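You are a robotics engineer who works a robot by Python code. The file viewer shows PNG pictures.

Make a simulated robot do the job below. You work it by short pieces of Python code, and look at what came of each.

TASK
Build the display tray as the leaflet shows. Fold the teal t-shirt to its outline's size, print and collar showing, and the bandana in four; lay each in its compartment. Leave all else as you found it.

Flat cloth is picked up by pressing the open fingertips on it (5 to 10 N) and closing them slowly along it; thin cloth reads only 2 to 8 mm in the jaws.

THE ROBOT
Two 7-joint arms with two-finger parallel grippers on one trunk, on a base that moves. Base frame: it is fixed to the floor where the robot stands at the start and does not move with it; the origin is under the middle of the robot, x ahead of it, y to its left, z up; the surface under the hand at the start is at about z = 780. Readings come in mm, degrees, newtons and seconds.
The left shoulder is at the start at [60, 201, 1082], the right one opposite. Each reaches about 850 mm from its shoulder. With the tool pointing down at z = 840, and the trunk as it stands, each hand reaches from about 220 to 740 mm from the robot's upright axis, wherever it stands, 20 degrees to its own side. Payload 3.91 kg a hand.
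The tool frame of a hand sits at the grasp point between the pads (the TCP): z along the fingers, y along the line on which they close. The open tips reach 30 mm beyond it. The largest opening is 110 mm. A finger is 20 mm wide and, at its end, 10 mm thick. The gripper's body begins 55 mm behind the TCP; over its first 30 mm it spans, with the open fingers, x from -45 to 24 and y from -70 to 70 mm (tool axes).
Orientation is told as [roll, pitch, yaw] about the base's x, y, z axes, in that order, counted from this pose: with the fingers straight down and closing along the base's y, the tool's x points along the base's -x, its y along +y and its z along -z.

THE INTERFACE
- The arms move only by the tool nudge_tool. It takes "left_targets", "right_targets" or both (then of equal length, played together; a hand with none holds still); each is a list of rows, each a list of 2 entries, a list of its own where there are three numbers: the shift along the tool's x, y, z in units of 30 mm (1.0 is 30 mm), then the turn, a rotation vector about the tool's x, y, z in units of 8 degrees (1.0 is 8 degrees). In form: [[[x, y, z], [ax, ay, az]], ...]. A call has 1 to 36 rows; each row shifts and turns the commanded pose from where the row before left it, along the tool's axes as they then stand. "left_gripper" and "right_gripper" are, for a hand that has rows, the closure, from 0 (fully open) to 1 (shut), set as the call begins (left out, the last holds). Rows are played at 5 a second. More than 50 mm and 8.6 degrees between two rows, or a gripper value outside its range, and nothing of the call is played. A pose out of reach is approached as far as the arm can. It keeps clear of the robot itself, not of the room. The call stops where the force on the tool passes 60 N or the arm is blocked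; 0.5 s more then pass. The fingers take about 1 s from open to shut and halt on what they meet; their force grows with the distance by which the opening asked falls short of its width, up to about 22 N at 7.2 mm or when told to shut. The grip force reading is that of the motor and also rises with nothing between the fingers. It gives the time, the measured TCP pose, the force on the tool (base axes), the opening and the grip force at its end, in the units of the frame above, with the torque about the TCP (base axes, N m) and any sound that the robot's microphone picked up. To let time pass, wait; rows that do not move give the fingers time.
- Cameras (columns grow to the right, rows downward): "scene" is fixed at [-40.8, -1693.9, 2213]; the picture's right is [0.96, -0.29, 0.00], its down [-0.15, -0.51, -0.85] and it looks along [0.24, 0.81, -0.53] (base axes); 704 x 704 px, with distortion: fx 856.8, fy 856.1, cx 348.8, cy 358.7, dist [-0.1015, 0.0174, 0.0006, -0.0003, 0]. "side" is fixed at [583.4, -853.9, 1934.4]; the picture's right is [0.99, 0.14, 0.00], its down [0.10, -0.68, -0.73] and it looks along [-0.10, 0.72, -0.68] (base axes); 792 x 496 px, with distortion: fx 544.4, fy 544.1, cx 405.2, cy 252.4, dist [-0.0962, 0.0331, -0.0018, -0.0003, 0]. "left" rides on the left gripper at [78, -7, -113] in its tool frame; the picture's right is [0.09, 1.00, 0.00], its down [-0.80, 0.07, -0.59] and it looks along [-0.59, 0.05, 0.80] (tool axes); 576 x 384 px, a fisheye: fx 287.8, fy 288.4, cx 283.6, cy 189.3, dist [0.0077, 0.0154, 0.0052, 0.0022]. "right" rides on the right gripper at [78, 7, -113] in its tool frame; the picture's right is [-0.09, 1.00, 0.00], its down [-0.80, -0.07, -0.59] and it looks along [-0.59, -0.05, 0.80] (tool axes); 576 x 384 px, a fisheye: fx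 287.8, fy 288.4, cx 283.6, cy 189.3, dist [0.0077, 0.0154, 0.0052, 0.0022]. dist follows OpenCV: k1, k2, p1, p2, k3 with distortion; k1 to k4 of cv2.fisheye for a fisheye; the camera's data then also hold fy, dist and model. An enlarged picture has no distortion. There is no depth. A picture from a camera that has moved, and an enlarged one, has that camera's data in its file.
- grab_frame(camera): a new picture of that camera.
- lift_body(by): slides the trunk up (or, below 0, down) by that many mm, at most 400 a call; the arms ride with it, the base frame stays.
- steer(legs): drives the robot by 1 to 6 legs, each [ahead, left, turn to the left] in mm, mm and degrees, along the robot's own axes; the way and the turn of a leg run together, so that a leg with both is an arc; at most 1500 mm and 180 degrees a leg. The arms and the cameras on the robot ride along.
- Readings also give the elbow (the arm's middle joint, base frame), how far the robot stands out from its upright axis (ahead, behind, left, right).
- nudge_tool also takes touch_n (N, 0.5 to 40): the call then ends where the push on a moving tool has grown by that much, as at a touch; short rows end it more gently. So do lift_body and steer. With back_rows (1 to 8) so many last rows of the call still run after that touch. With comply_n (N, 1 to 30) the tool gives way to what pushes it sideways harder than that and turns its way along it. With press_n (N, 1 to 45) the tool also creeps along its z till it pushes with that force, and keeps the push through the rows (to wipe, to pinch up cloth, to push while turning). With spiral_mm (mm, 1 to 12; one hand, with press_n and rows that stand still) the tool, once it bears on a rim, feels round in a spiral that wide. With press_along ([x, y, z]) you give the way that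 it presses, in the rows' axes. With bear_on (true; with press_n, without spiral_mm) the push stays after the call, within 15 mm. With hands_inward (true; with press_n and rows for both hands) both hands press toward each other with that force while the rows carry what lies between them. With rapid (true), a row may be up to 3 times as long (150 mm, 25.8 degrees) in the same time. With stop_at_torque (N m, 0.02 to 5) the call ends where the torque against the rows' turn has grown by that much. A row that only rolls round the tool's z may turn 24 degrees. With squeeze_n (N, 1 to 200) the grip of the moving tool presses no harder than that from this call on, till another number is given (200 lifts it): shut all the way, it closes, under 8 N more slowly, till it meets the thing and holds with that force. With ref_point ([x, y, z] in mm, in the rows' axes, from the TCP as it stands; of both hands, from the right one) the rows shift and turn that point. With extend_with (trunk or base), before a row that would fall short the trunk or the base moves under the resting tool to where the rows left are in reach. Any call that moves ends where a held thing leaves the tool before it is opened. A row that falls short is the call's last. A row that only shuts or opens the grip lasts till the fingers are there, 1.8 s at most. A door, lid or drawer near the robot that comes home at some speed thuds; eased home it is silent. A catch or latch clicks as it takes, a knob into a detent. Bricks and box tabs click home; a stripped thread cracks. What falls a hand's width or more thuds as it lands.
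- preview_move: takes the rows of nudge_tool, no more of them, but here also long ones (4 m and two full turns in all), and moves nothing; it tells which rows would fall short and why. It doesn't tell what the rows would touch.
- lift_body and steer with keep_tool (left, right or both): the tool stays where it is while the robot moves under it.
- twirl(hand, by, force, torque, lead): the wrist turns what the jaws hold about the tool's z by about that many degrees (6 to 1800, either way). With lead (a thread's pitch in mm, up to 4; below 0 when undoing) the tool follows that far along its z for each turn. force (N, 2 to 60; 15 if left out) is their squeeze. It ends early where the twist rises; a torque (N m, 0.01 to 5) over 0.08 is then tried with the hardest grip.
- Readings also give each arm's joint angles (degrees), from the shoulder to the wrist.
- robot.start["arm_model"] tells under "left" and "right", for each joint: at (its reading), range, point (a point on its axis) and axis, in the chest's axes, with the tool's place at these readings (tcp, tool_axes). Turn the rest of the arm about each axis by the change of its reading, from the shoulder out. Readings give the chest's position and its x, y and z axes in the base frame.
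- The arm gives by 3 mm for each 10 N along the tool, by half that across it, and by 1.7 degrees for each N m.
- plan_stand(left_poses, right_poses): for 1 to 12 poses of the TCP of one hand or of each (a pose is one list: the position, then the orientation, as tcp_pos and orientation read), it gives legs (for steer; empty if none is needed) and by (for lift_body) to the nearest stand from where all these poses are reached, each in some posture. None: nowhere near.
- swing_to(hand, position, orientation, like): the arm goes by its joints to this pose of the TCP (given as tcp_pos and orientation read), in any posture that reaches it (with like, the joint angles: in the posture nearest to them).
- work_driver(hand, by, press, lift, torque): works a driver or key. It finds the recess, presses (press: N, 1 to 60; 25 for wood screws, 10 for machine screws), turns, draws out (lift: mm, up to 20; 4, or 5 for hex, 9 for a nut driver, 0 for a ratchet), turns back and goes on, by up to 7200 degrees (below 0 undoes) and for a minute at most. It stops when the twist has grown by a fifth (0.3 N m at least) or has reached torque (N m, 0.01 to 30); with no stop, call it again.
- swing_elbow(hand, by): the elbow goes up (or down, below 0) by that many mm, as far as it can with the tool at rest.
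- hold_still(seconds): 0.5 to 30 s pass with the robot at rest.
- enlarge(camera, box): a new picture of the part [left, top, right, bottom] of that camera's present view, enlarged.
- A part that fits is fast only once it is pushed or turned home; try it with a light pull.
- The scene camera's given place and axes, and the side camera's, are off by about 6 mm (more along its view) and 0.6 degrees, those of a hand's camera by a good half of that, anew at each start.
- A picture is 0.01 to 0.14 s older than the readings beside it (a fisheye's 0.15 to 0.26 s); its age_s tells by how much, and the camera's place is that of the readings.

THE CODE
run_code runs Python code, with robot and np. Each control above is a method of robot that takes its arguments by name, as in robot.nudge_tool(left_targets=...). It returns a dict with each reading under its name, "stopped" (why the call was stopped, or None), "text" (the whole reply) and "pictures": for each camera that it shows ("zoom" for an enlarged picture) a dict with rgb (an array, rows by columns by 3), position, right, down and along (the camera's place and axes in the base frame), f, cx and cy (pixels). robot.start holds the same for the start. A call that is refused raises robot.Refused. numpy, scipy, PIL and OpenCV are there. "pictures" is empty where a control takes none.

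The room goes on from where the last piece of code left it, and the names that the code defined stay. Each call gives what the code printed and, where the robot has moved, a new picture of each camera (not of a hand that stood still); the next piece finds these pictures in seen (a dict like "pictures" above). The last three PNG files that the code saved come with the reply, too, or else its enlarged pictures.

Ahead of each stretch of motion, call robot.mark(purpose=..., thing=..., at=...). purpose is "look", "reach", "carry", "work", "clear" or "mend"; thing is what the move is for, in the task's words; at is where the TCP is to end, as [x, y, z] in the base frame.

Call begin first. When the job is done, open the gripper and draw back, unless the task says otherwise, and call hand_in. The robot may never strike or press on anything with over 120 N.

Request:
begin()

```text
The code runs in /workdir/runs/start0.
clock: 0.0
left_tcp_pos: [478.1, 192.0, 1085.5]
left_orientation: [0.0, 0.0, 0.0]
left_force: [0.0, 0.0, 0.0]
left_torque: [0.0, 0.0, 0.0]
left_finger_gap: 110.0
left_gripper_force: 0.1
left_joint angles: [-11.2, 23.4, -0.3, 88.6, -20.5, 72.9, 17.8]
left_elbow: [192.0, 283.0, 1383.0]
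right_tcp_pos: [409.6, -175.0, 1033.8]
right_orientation: [0.1, 0.1, 0.0]
right_force: [0.0, 0.0, 0.0]
right_torque: [0.0, 0.0, 0.0]
right_finger_gap: 110.0
right_gripper_force: 0.1
right_joint angles: [-9.7, 17.9, 3.6, 108.0, -23.7, 61.0, 26.0]
right_elbow: [162.0, -295.0, 1391.0]
trunk travel left (down, up): [-526.0, 64.0]
robot x, y, heading: [1.2, -0.7, 0.1]
stands out: [520.0, 290.0, 350.0, 360.0]
chest position: [1.9, 0.0, 1082.2]
chest axes: [[1.0, 0.0, -0.0018], [0.0, 1.0, 0.0], [0.0018, 0.0, 1.0]]
at 0 s; pictures: scene, right, left, side
```

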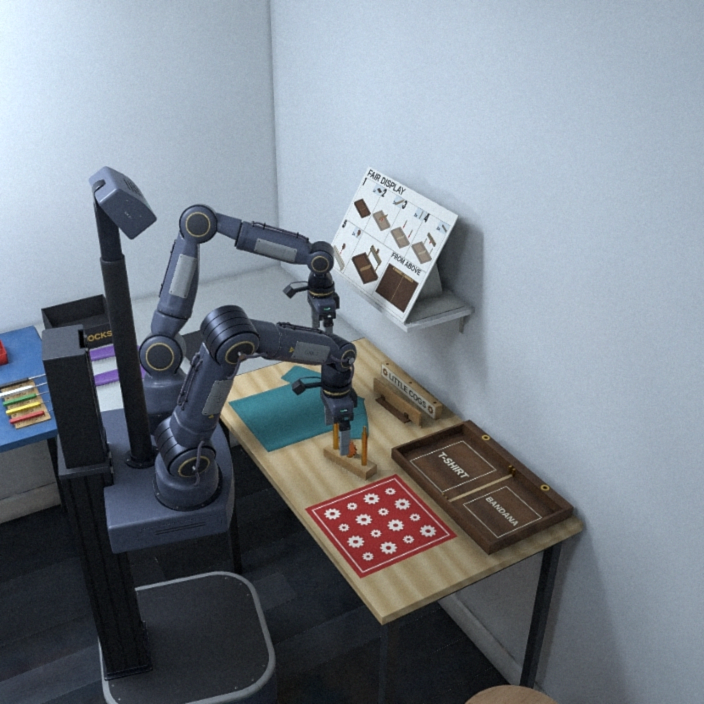

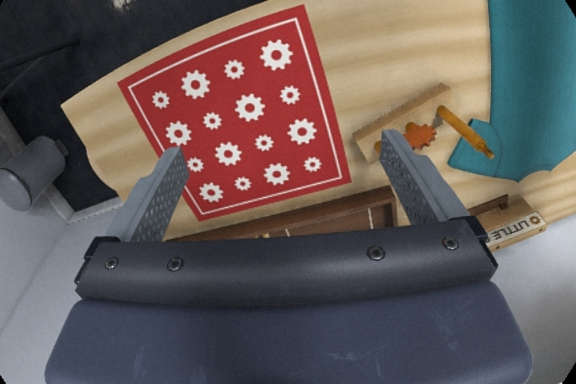

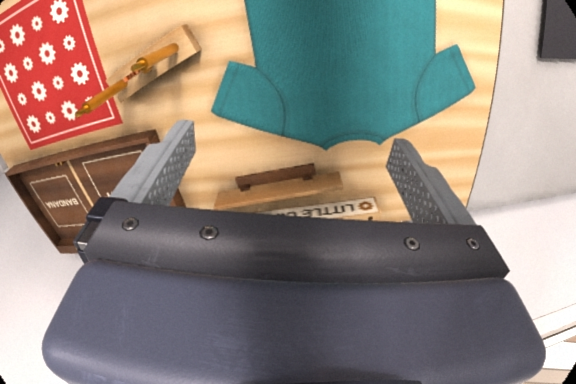

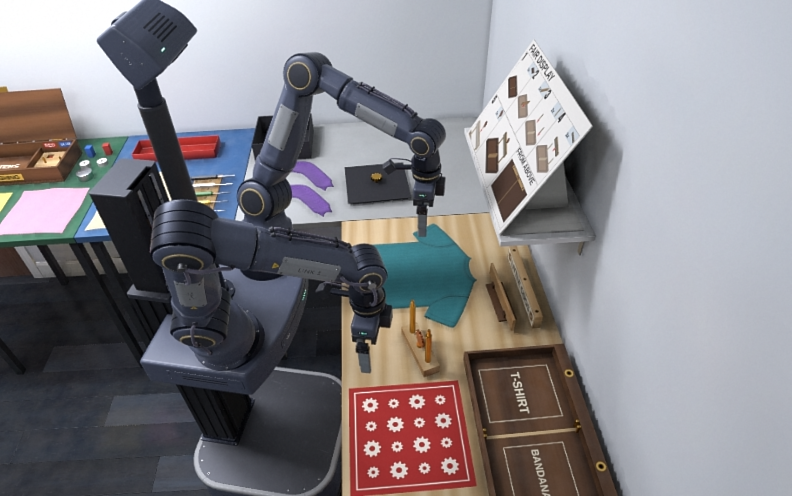

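```python
import os
from PIL import Image
print(os.getcwd())
print(robot.start.keys())
r=robot.enlarge(camera="scene", box=[320,160,470,330])
print(r['text'])
z=r['pictures']['zoom']; print(z['rgb'].shape, {k:v for k,v in z.items() if k!='rgb'})
r=robot.enlarge(camera="side", box=[450,30,610,240])
```

```text
/workdir/runs/start0
dict_keys(['stopped', 'text', 'clock', 'left_tcp_pos', 'left_orientation', 'left_force', 'left_torque', 'left_finger_gap', 'left_gripper_force', 'left_joint angles', 'left_elbow', 'right_tcp_pos', 'right_orientation', 'right_force', 'right_torque', 'right_finger_gap', 'right_gripper_force', 'right_joint angles', 'right_elbow', 'trunk travel left (down, up)', 'robot x, y, heading', 'stands out', 'chest position', 'chest axes', 'pictures', 'arm_model'])
4.10 times; it has an f, cx and cy of its own
(704, 704, 3) {'position': array([  -40.8, -1693.9,  2213. ]), 'right': array([ 0.9579, -0.2872,  0.    ]), 'down': array([-0.1524, -0.5084, -0.8475]), 'along': array([ 0.2434,  0.8118, -0.5307]), 'f': 3512.7, 'cx': 160.6, 'cy': 821.7, 'age_s': 0.039}
at 0 s; pictures: 002_zoom.png, 003_zoom.png
```

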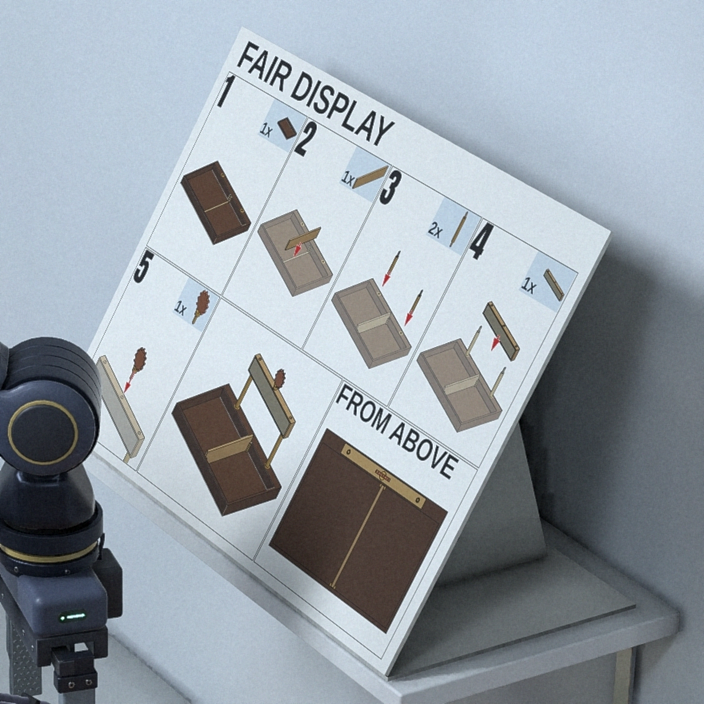

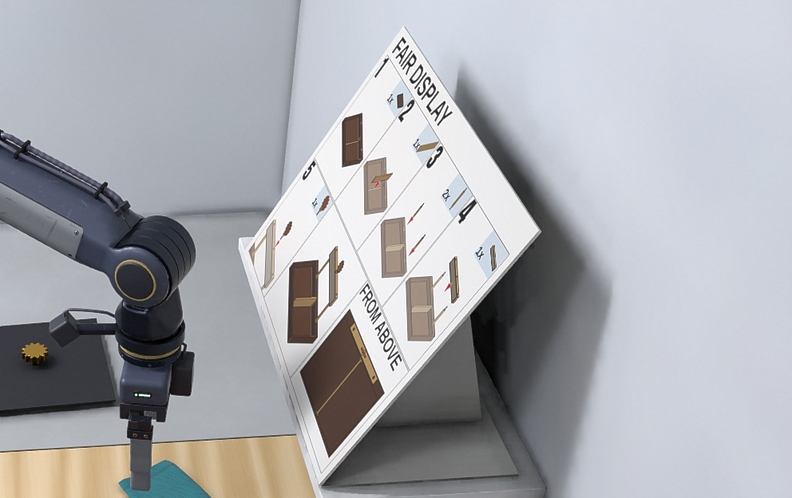

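```python
import cv2
def zoom(cam,box,name=None):
    r=robot.enlarge(camera=cam, box=box)
    z=r['pictures']['zoom']
    if name: Image.fromarray(z['rgb']).save(name)
    return z
z1=zoom("scene",[345,180,460,295]); 
z2=zoom("scene",[325,220,425,320]);
# rectify
z=zoom("scene",[325,160,465,330])
print(z['f'],z['cx'],z['cy'])
```

```text
3512.7 160.8 821.7
at 0 s; pictures: 004_zoom.png, 005_zoom.png, 006_zoom.png
```

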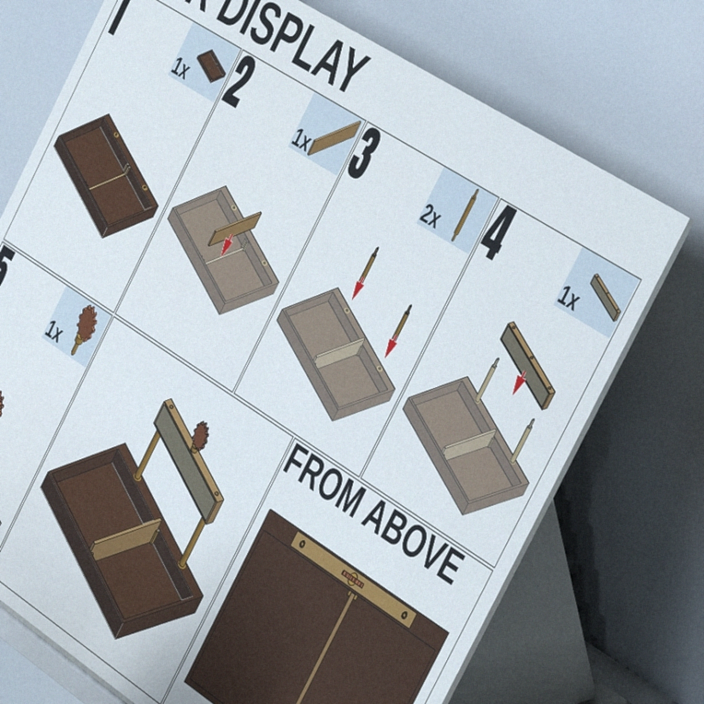

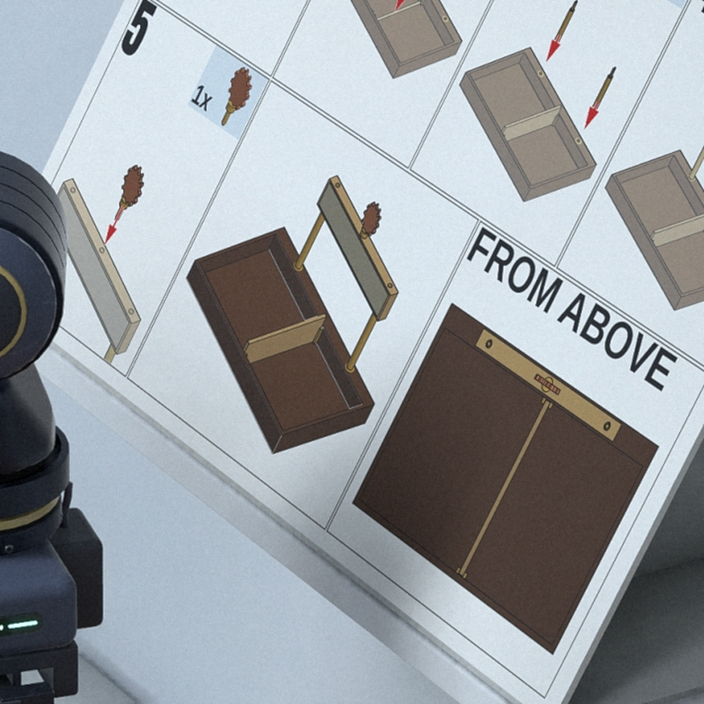

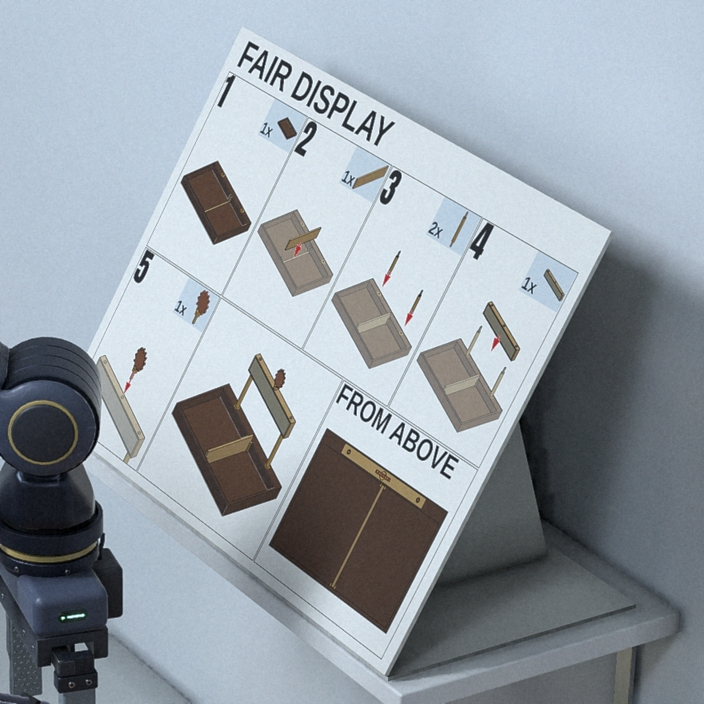

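```python
za=zoom("side",[385,285,485,385]); 
zb=zoom("side",[465,235,565,345]);
zc=zoom("side",[440,335,640,496])
```

```text
at 0 s; pictures: 007_zoom.png, 008_zoom.png, 009_zoom.png
```

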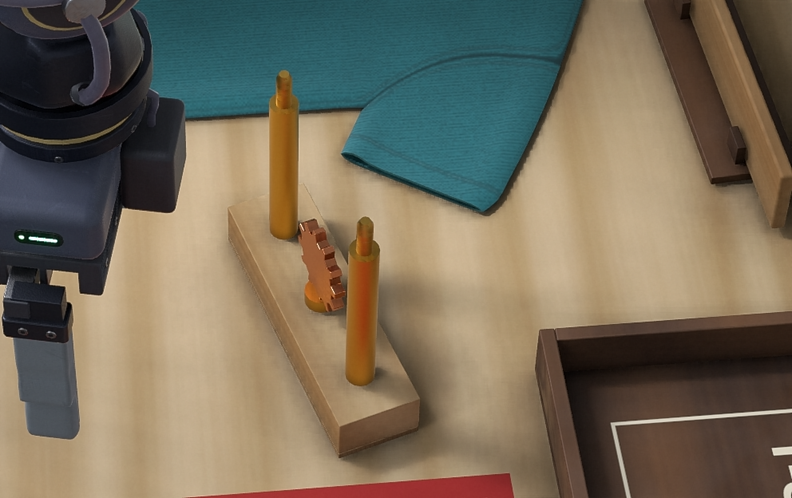

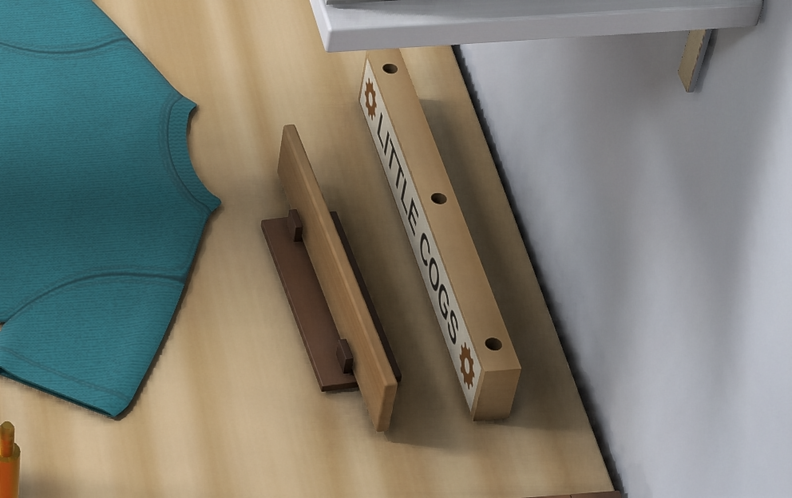

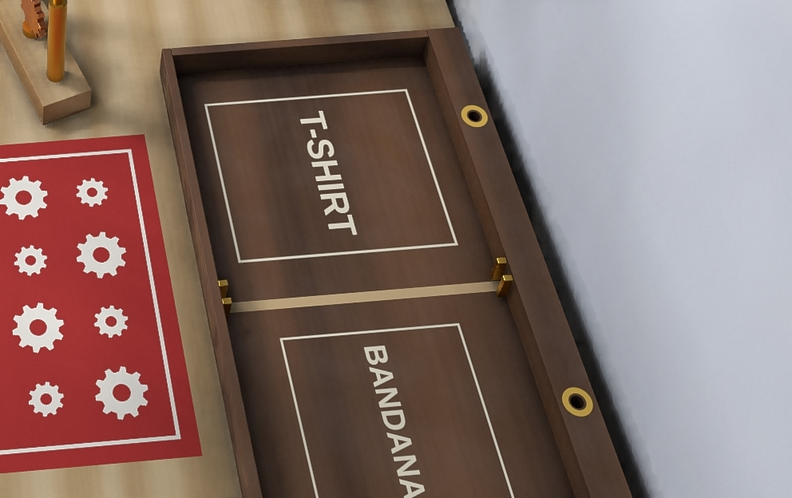

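```python
zd=zoom("scene",[305,400,405,500]); 
ze=zoom("scene",[355,345,455,445]);
zf=zoom("scene",[385,395,585,595])
```

```text
at 0 s; pictures: 010_zoom.png, 011_zoom.png, 012_zoom.png
```

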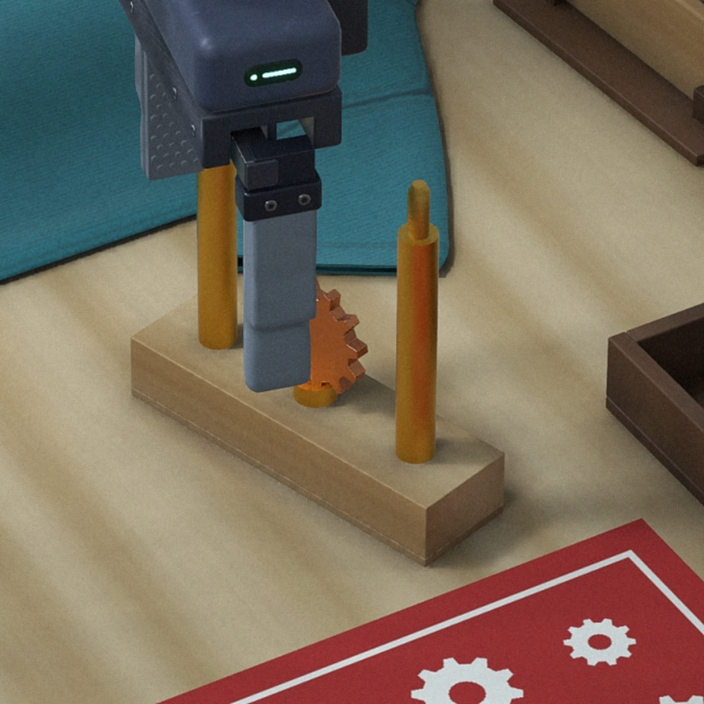

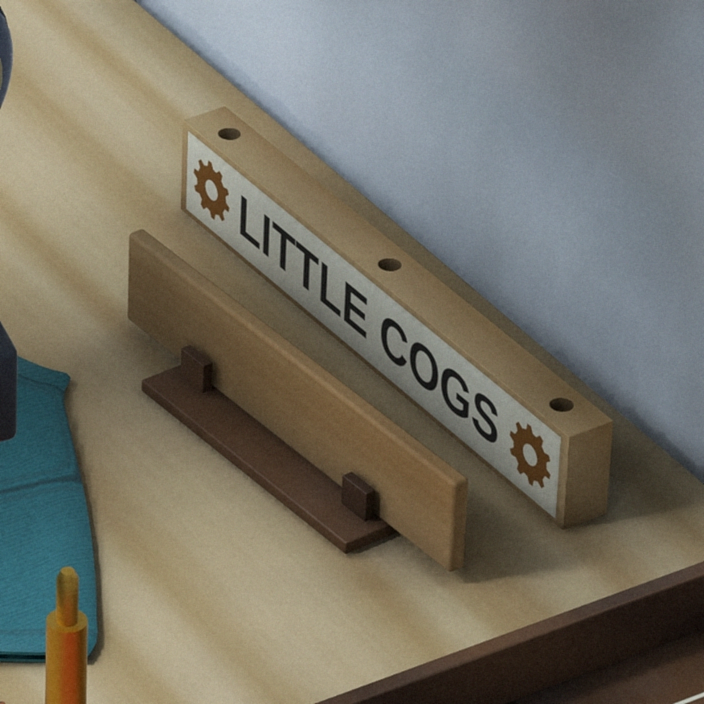

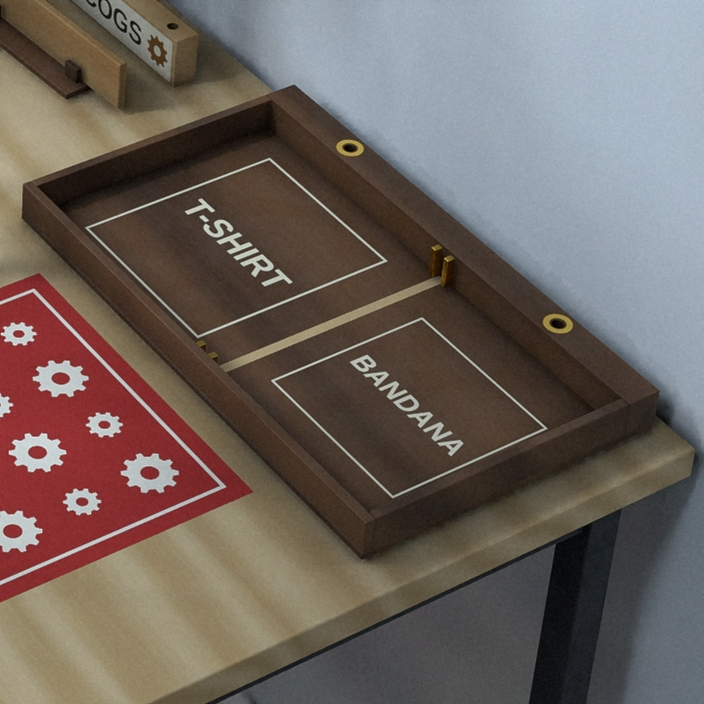

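```python
S0=robot.start['pictures']
for k,v in S0.items(): print(k,{a:b for a,b in v.items() if a!='rgb'})
print(robot.start['arm_model'])
zg=zoom("side",[330,205,490,345]); 
zh=zoom("scene",[215,335,385,465]);
zi=zoom("left",[190,0,500,200])
print({a:b for a,b in zi.items() if a!='rgb'})
```

```text
scene {'position': array([  -40.8, -1693.9,  2213. ]), 'right': array([ 0.9579, -0.2872,  0.    ]), 'down': array([-0.1524, -0.5084, -0.8475]), 'along': array([ 0.2434,  0.8118, -0.5307]), 'f': 856.8, 'cx': 348.8, 'cy': 358.7, 'fy': 856.1, 'dist': array([-0.1015,  0.0174,  0.0006, -0.0003,  0.    ]), 'model': 'radial', 'age_s': 0.039}
right {'position': array([ 331.8, -168.4, 1146.7]), 'right': array([0.0875, 0.9962, 0.0011]), 'down': array([ 0.8024, -0.0712,  0.5926]), 'along': array([ 0.5904, -0.051 , -0.8055]), 'f': 287.8, 'cx': 283.6, 'cy': 189.3, 'fy': 288.4, 'dist': array([0.0077, 0.0154, 0.0052, 0.0022]), 'model': 'fisheye', 'age_s': 0.221}
left {'position': array([ 399.6,  184.8, 1198.2]), 'right': array([-8.750e-02,  9.962e-01,  3.000e-04]), 'down': array([0.802 , 0.0703, 0.5932]), 'along': array([ 0.5909,  0.052 , -0.8051]), 'f': 287.8, 'cx': 283.6, 'cy': 189.3, 'fy': 288.4, 'dist': array([0.0077, 0.0154, 0.0052, 0.0022]), 'model': 'fisheye', 'age_s': 0.191}
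side {'position': array([ 583.4, -853.9, 1934.4]), 'right': array([0.9899, 0.1419, 0.    ]), 'down': array([ 0.0972, -0.6778, -0.7288]), 'along': array([-0.1034,  0.7215, -0.6847]), 'f': 544.4, 'cx': 405.2, 'cy': 252.4, 'fy': 544.1, 'dist': array([-0.0962,  0.0331, -0.0018, -0.0003,  0.    ]), 'model': 'radial', 'age_s': 0.021}
{'left': {'at': [-11.16, 23.43, -0.29, 88.58, -20.49, 72.94, 17.78], 'range': [[-129.0, 129.0], [-84.0, 118.0], [-147.0, 147.0], [2.0, 152.0], [-164.0, 164.0], [-115.0, 115.0], [-172.0, 172.0]], 'point': [[58.4, 146.2, -150.9], [58.1, 201.4, 0.3], [97.5, 226.0, 90.5], [189.4, 283.3, 300.8], [280.4, 254.1, 271.8], [473.7, 192.1, 210.2], [473.9, 192.0, 140.2]], 'axis': [[-0.0017, 0.3429, 0.9394], [0.1942, 0.9216, -0.3361], [-0.3886, -0.2423, -0.889], [0.1896, 0.9231, -0.3345], [-0.9111, 0.2925, 0.2906], [0.3058, 0.9521, 0.0005], [-0.0029, 0.0004, 1.0]], 'slides': [False, False, False, False, False, False, False], 'tcp': [474.3, 192.0, 5.2], 'tool_axes': [[-1.0, 0.0005, -0.0029], [0.0005, 1.0, -0.0004], [0.0029, -0.0004, -1.0]]}, 'right': {'at': [-9.71, 17.9, 3.62, 108.02, -23.66, 61.04, 26.01], 'range': [[-129.0, 129.0], [-84.0, 118.0], [-147.0, 147.0], [2.0, 152.0], [-164.0, 164.0], [-115.0, 115.0], [-172.0, 172.0]], 'point': [[58.4, -146.2, -150.9], [58.1, -201.4, 0.3], [88.6, -229.6, 92.8], [159.9, -295.2, 308.7], [238.5, -256.8, 260.5], [405.6, -175.3, 158.2], [405.7, -175.2, 88.2]], 'axis': [[0.0017, 0.3429, -0.9394], [-0.1693, 0.9259, 0.3377], [0.3013, -0.2776, 0.9122], [-0.2282, 0.9079, 0.3517], [0.7872, 0.3846, -0.4821], [-0.4389, 0.8985, 0.0], [0.0021, 0.0011, -1.0]], 'slides': [False, False, False, False, False, False, False], 'tcp': [406.0, -175.0, -46.8], 'tool_axes': [[-1.0, -0.0005, -0.0021], [-0.0005, 1.0, 0.001], [0.0021, 0.0011, -1.0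]]}}
{'position': array([ 399.6,  184.8, 1198.2]), 'right': array([-8.750e-02,  9.962e-01,  3.000e-04]), 'down': array([0.802 , 0.0703, 0.5932]), 'along': array([ 0.5909,  0.052 , -0.8051]), 'f': 384.7, 'cx': 151.4, 'cy': 464.3, 'age_s': 0.191}
at 0 s; pictures: 013_zoom.png, 014_zoom.png, 015_zoom.png
```

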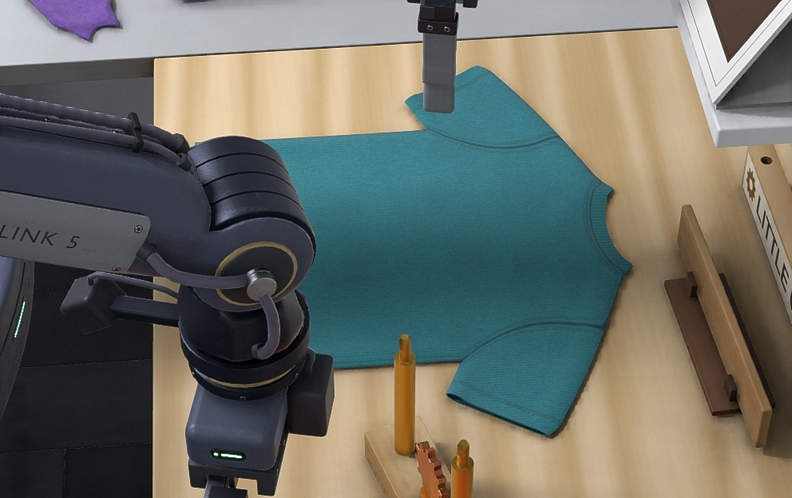

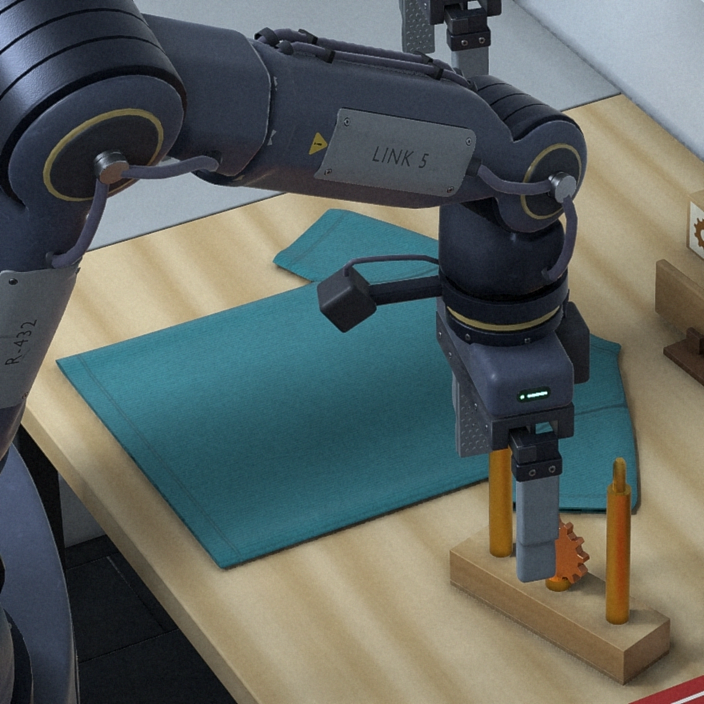

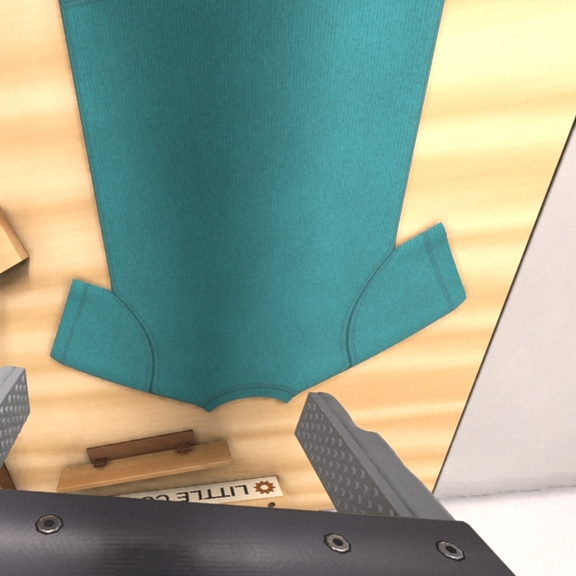

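```python
from scipy.spatial.transform import Rotation as Rot
from scipy.optimize import least_squares
np.set_printoptions(precision=1,suppress=True,linewidth=150)
def camR(c):
    M=np.array([c['right'],c['down'],c['along']],float)
    U,_,Vt=np.linalg.svd(M); return U@Vt
def proj(c,P):
    P=np.asarray(P,float); sh=P.shape[:-1]
    q=(P.reshape(-1,3)-c['position'])@camR(c).T
    fy=c.get('fy',c['f']); m=c.get('model',None)
    if m=='fisheye':
        r=np.hypot(q[:,0],q[:,1]); th=np.arctan2(r,q[:,2]); k=c['dist']
        td=th*(1+k[0]*th**2+k[1]*th**4+k[2]*th**6+k[3]*th**8)
        s=td/np.maximum(r,1e-9); x=q[:,0]*s; y=q[:,1]*s
    else:
        x=q[:,0]/q[:,2]; y=q[:,1]/q[:,2]
        if m=='radial':
            k1,k2,p1,p2,k3=c['dist']; r2=x*x+y*y; d=1+k1*r2+k2*r2*r2+k3*r2**3
            x,y=x*d+2*p1*x*y+p2*(r2+2*x*x), y*d+p1*(r2+2*y*y)+2*p2*x*y
    return np.stack([c['f']*x+c['cx'],fy*y+c['cy']],-1).reshape(sh+(2,))
def ray(c,uv):
    uv=np.asarray(uv,float); fy=c.get('fy',c['f']); m=c.get('model',None)
    x=(uv[0]-c['cx'])/c['f']; y=(uv[1]-c['cy'])/fy
    if m=='fisheye':
        td=np.hypot(x,y); th=td; k=c['dist']
        for i in range(30): th=td/(1+k[0]*th**2+k[1]*th**4+k[2]*th**6+k[3]*th**8)
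        d=np.array([np.sin(th)*x/max(td,1e-9),np.sin(th)*y/max(td,1e-9),np.cos(th)])
    else:
        if m=='radial':
            K=np.array([[c['f'],0,c['cx']],[0,fy,c['cy']],[0,0,1]])
            x,y=cv2.undistortPointsIter(uv.reshape(1,1,2),K,np.array(c['dist']),None,None,(3,50,1e-10)).ravel()
        d=np.array([x,y,1.]); d/=np.linalg.norm(d)
    return camR(c).T@d
def hit(c,uv,z):
    d=ray(c,uv); p=np.array(c['position'],float); return p+d*(z-p[2])/d[2]
def tri(obs):
    A=np.zeros((3,3)); b=np.zeros(3)
    for c,uv in obs:
        d=ray(c,uv); M=np.eye(3)-np.outer(d,d); A+=M; b+=M@c['position']
    P=np.linalg.solve(A,b)
    res=[np.linalg.norm(np.cross(ray(c,uv),P-c['position'])) for c,uv in obs]
    return P,np.array(res)
def ortho(c,xr,yr,z,s=1.0,grid=50):
    # picture: up=+x, left=+y
    xs=np.arange(xr[1],xr[0],-1/s); ys=np.arange(yr[1],yr[0],-1/s)
    X,Y=np.meshgrid(xs,ys,indexing='ij'); P=np.stack([X,Y,np.full_like(X,z)],-1)
    uv=proj(c,P).astype(np.float32)
    im=cv2.remap(c['rgb'],uv[...,0],uv[...,1],cv2.INTER_CUBIC)
    im=np.ascontiguousarray(im)
    if grid:
        ov=im.copy()
        for x in range(int(np.ceil(xr[0]/grid))*grid,int(xr[1])+1,grid):
            r=int(round((xr[1]-x)*s)); cv2.line(ov,(0,r),(im.shape[1],r),(255,255,0),1); cv2.putText(im,str(x),(2,r-2),0,0.4,(255,255,255),1); cv2.putText(ov,str(x),(2,r-2),0,0.4,(255,255,255),1)
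        for y in range(int(np.ceil(yr[0]/grid))*grid,int(yr[1])+1,grid):
            q=int(round((yr[1]-y)*s)); cv2.line(ov,(q,0),(q,im.shape[0]),(255,255,0),1); cv2.putText(im,str(y),(q+2,12),0,0.4,(255,255,255),1); cv2.putText(ov,str(y),(q+2,12),0,0.4,(255,255,255),1)
        im=cv2.addWeighted(im,0.7,ov,0.3,0)
    return im
def save(im,name): Image.fromarray(im).save(name)
for k in ['scene','side']:
    save(ortho(S0[k],(200,900),(-700,600),780,0.9),f'o_{k}.png')
a=ortho(S0['left'],(200,900),(-700,600),780,0.8);b=ortho(S0['right'],(200,900),(-700,600),780,0.8)
save(np.vstack([a,b]),'o_h.png')
```

```text
at 0 s; pictures: o_scene.png, o_side.png, o_h.png
```

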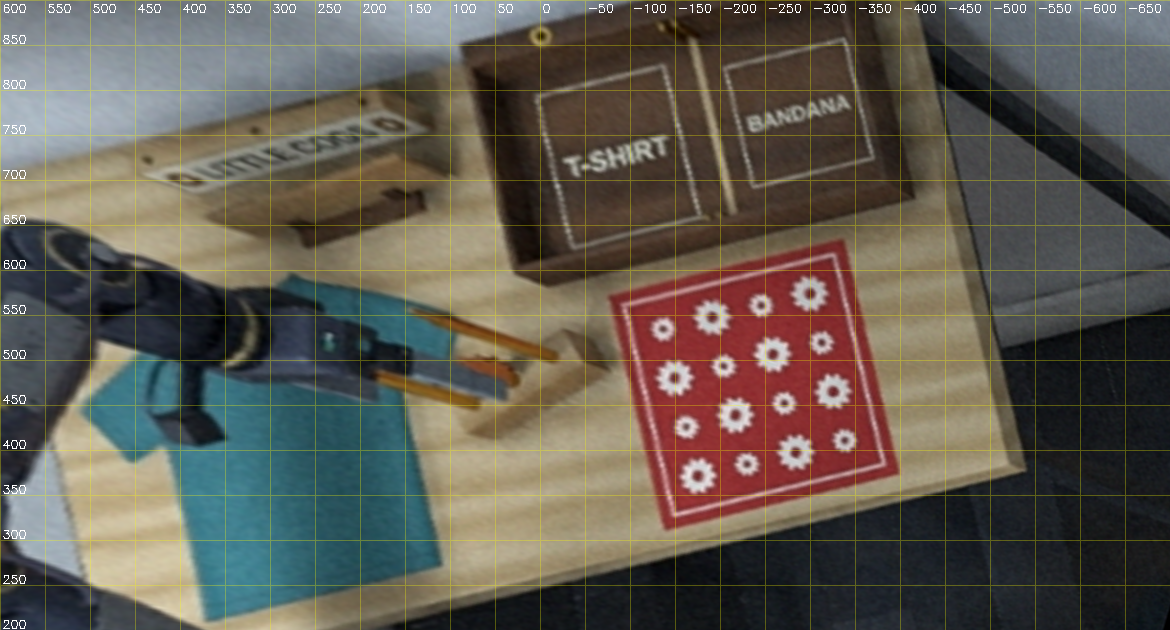

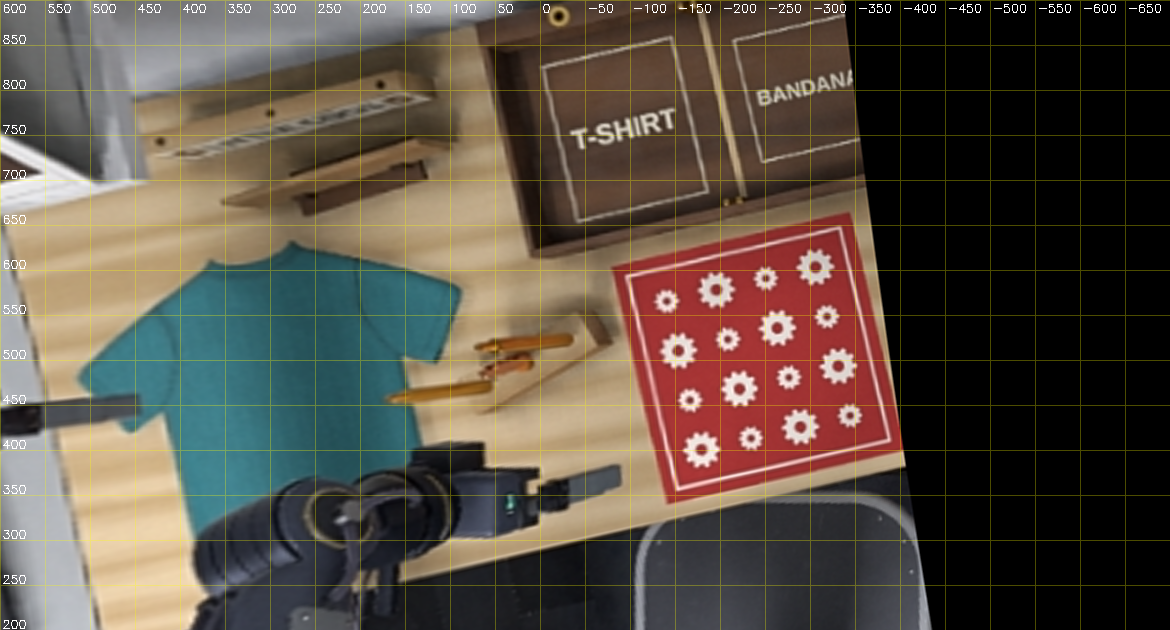

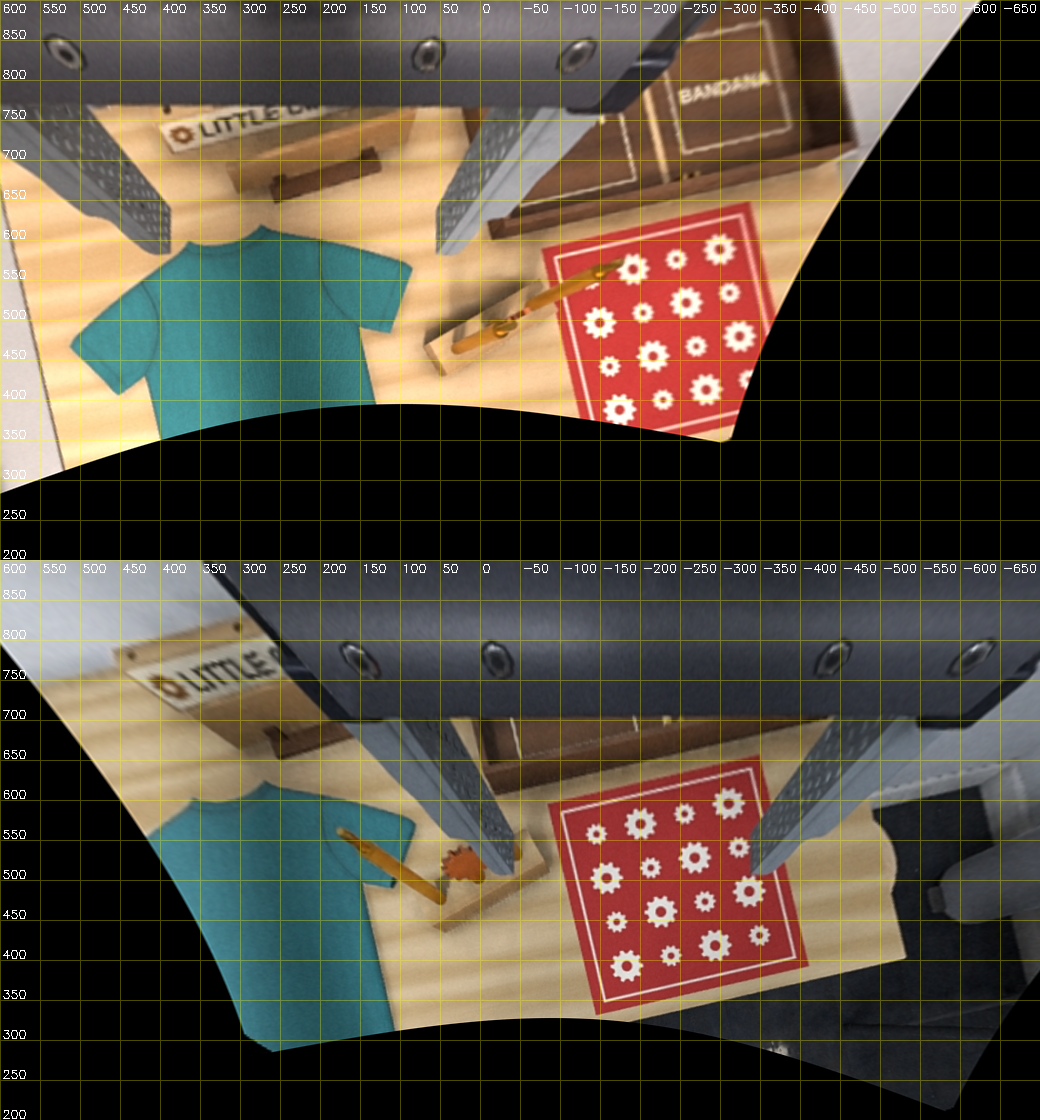

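```python
def zoomat(cam,P,half,base=None):
    c=base or (S0[cam] if cam in('scene','side') else robot.grab_frame(camera=cam)['pictures'][cam])
    u,v=proj(c,np.array(P,float))
    H,W=c['rgb'].shape[:2]
    hh=half*H/W
    return zoom(cam,[float(max(0,u-half)),float(max(0,v-hh)),float(min(W,u+half)),float(min(H,v+hh))])
Z={}
Z['sc_band']=zoom('scene',[295,450,465,600])
Z['si_band']=zoom('side',[335,375,490,496])
Z['r_band']=zoom('right',[110,0,360,230])
Z['l_band']=zoom('left',[0,0,140,160])
for k in Z: print(k,Z[k]['rgb'].shape,Z[k]['f'])
ims=[ortho(Z[k],(300,680),(-430,-50),780,1.5,0) for k in Z]
save(np.vstack([np.hstack(ims[:2]),np.hstack(ims[2:])]),'o.png')
```

```text
sc_band (704, 704, 3) 3516.2
si_band (498, 792, 3) 2149.1
r_band (576, 576, 3) 510.4
l_band (576, 576, 3) 283.2
at 0 s; pictures: o.png
```

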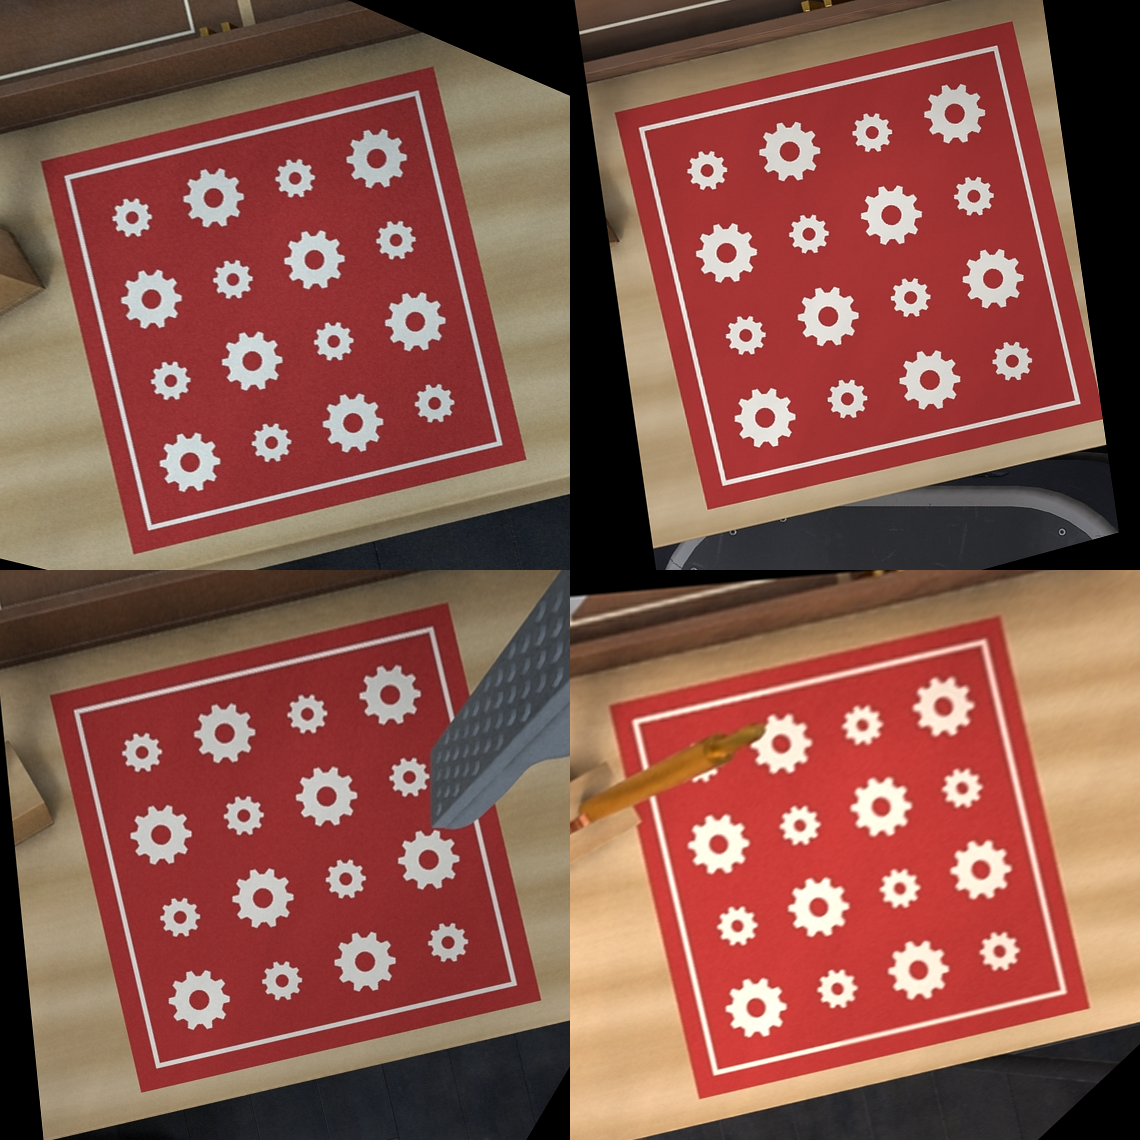

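```python
from scipy import ndimage as ndi
OBS=[]  # (name, camname, camdict-without-rgb, uv, sigma_px)
def meta(c): return {k:v for k,v in c.items() if k!='rgb'}
def addobs(name,cam,c,uv,sig=1.0):
    global OBS
    OBS=[o for o in OBS if not(o[0]==name and o[1]==cam and np.allclose(o[2]['position'],c['position']))]
    OBS.append((name,cam,meta(c),np.array(uv,float),sig))
def holes(im):
    g=im[...,1].astype(float); r=im[...,0].astype(float)
    m=(g/np.maximum(r,1)>0.75)&(g>140)
    f=ndi.binary_fill_holes(m); h=f&~m
    L,n=ndi.label(h); out=[]
    for i in range(1,n+1):
        a=(L==i).sum()
        if 60<a<500: out.append(ndi.center_of_mass(L==i)[::-1])
    return np.array(out)
H={k:holes(im) for k,im in zip(Z,ims)}
ref=H['sc_band']; print([len(H[k]) for k in H])
offs={'sc_band':(0,0),'si_band':(6,-44),'r_band':(11,-34),'l_band':(-3,-24)}
cn={'sc_band':'scene','si_band':'side','r_band':'right','l_band':'left'}
for k in H:
    for p in H[k]:
        d=np.linalg.norm(ref+offs[k]-p,axis=1); i=d.argmin()
        if d[i]<12:
            P=np.array([680-p[1]/1.5,-50-p[0]/1.5,780])
            addobs(f'g{i}',cn[k],Z[k],proj(Z[k],P),0.7)
print(len(OBS))
Z['sc_fR']=zoomat('scene',[409.6,-175,1033],45)
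Z['sc_fL']=zoomat('scene',[478,192,1085],45)
Z['si_fR']=zoomat('side',[409.6,-175,1033],60)
Z['si_fL']=zoomat('side',[478,192,1085],60)
def toolR(ori):
    return Rot.from_euler('xyz',ori,degrees=True).as_matrix()@np.diag([-1,1,-1.])
def draw(c,pts,col=(255,0,0),r=2,im=None):
    im=np.ascontiguousarray(c['rgb'].copy()) if im is None else im
    for p in proj(c,np.array(pts,float)).reshape(-1,2):
        cv2.circle(im,(int(round(p[0]*16)),int(round(p[1]*16))),r*16,col,1,cv2.LINE_AA,4)
    return im
def tips(pos,ori,gap):
    R=toolR(ori); return np.array([np.array(pos)+R@[x,s*(gap/2+y),30] for s in(-1,1) for x in(-10,10) for y in(0,10)])
st=robot.start
tR=tips(st['right_tcp_pos'],st['right_orientation'],110); tL=tips(st['left_tcp_pos'],st['left_orientation'],110)
save(np.hstack([draw(Z['sc_fR'],tR),draw(Z['sc_fL'],tL)]),'a.png')
save(np.vstack([draw(Z['si_fR'],tR),draw(Z['si_fL'],tL)]),'b.png')
save(np.vstack([cv2.resize(draw(S0['right'],tR,r=1),None,fx=2,fy=2),cv2.resize(draw(S0['left'],tL,r=1),None,fx=2,fy=2)]),'c.png')
```

```text
[18, 16, 16, 15]
65
at 0 s; pictures: a.png, b.png, c.png
```

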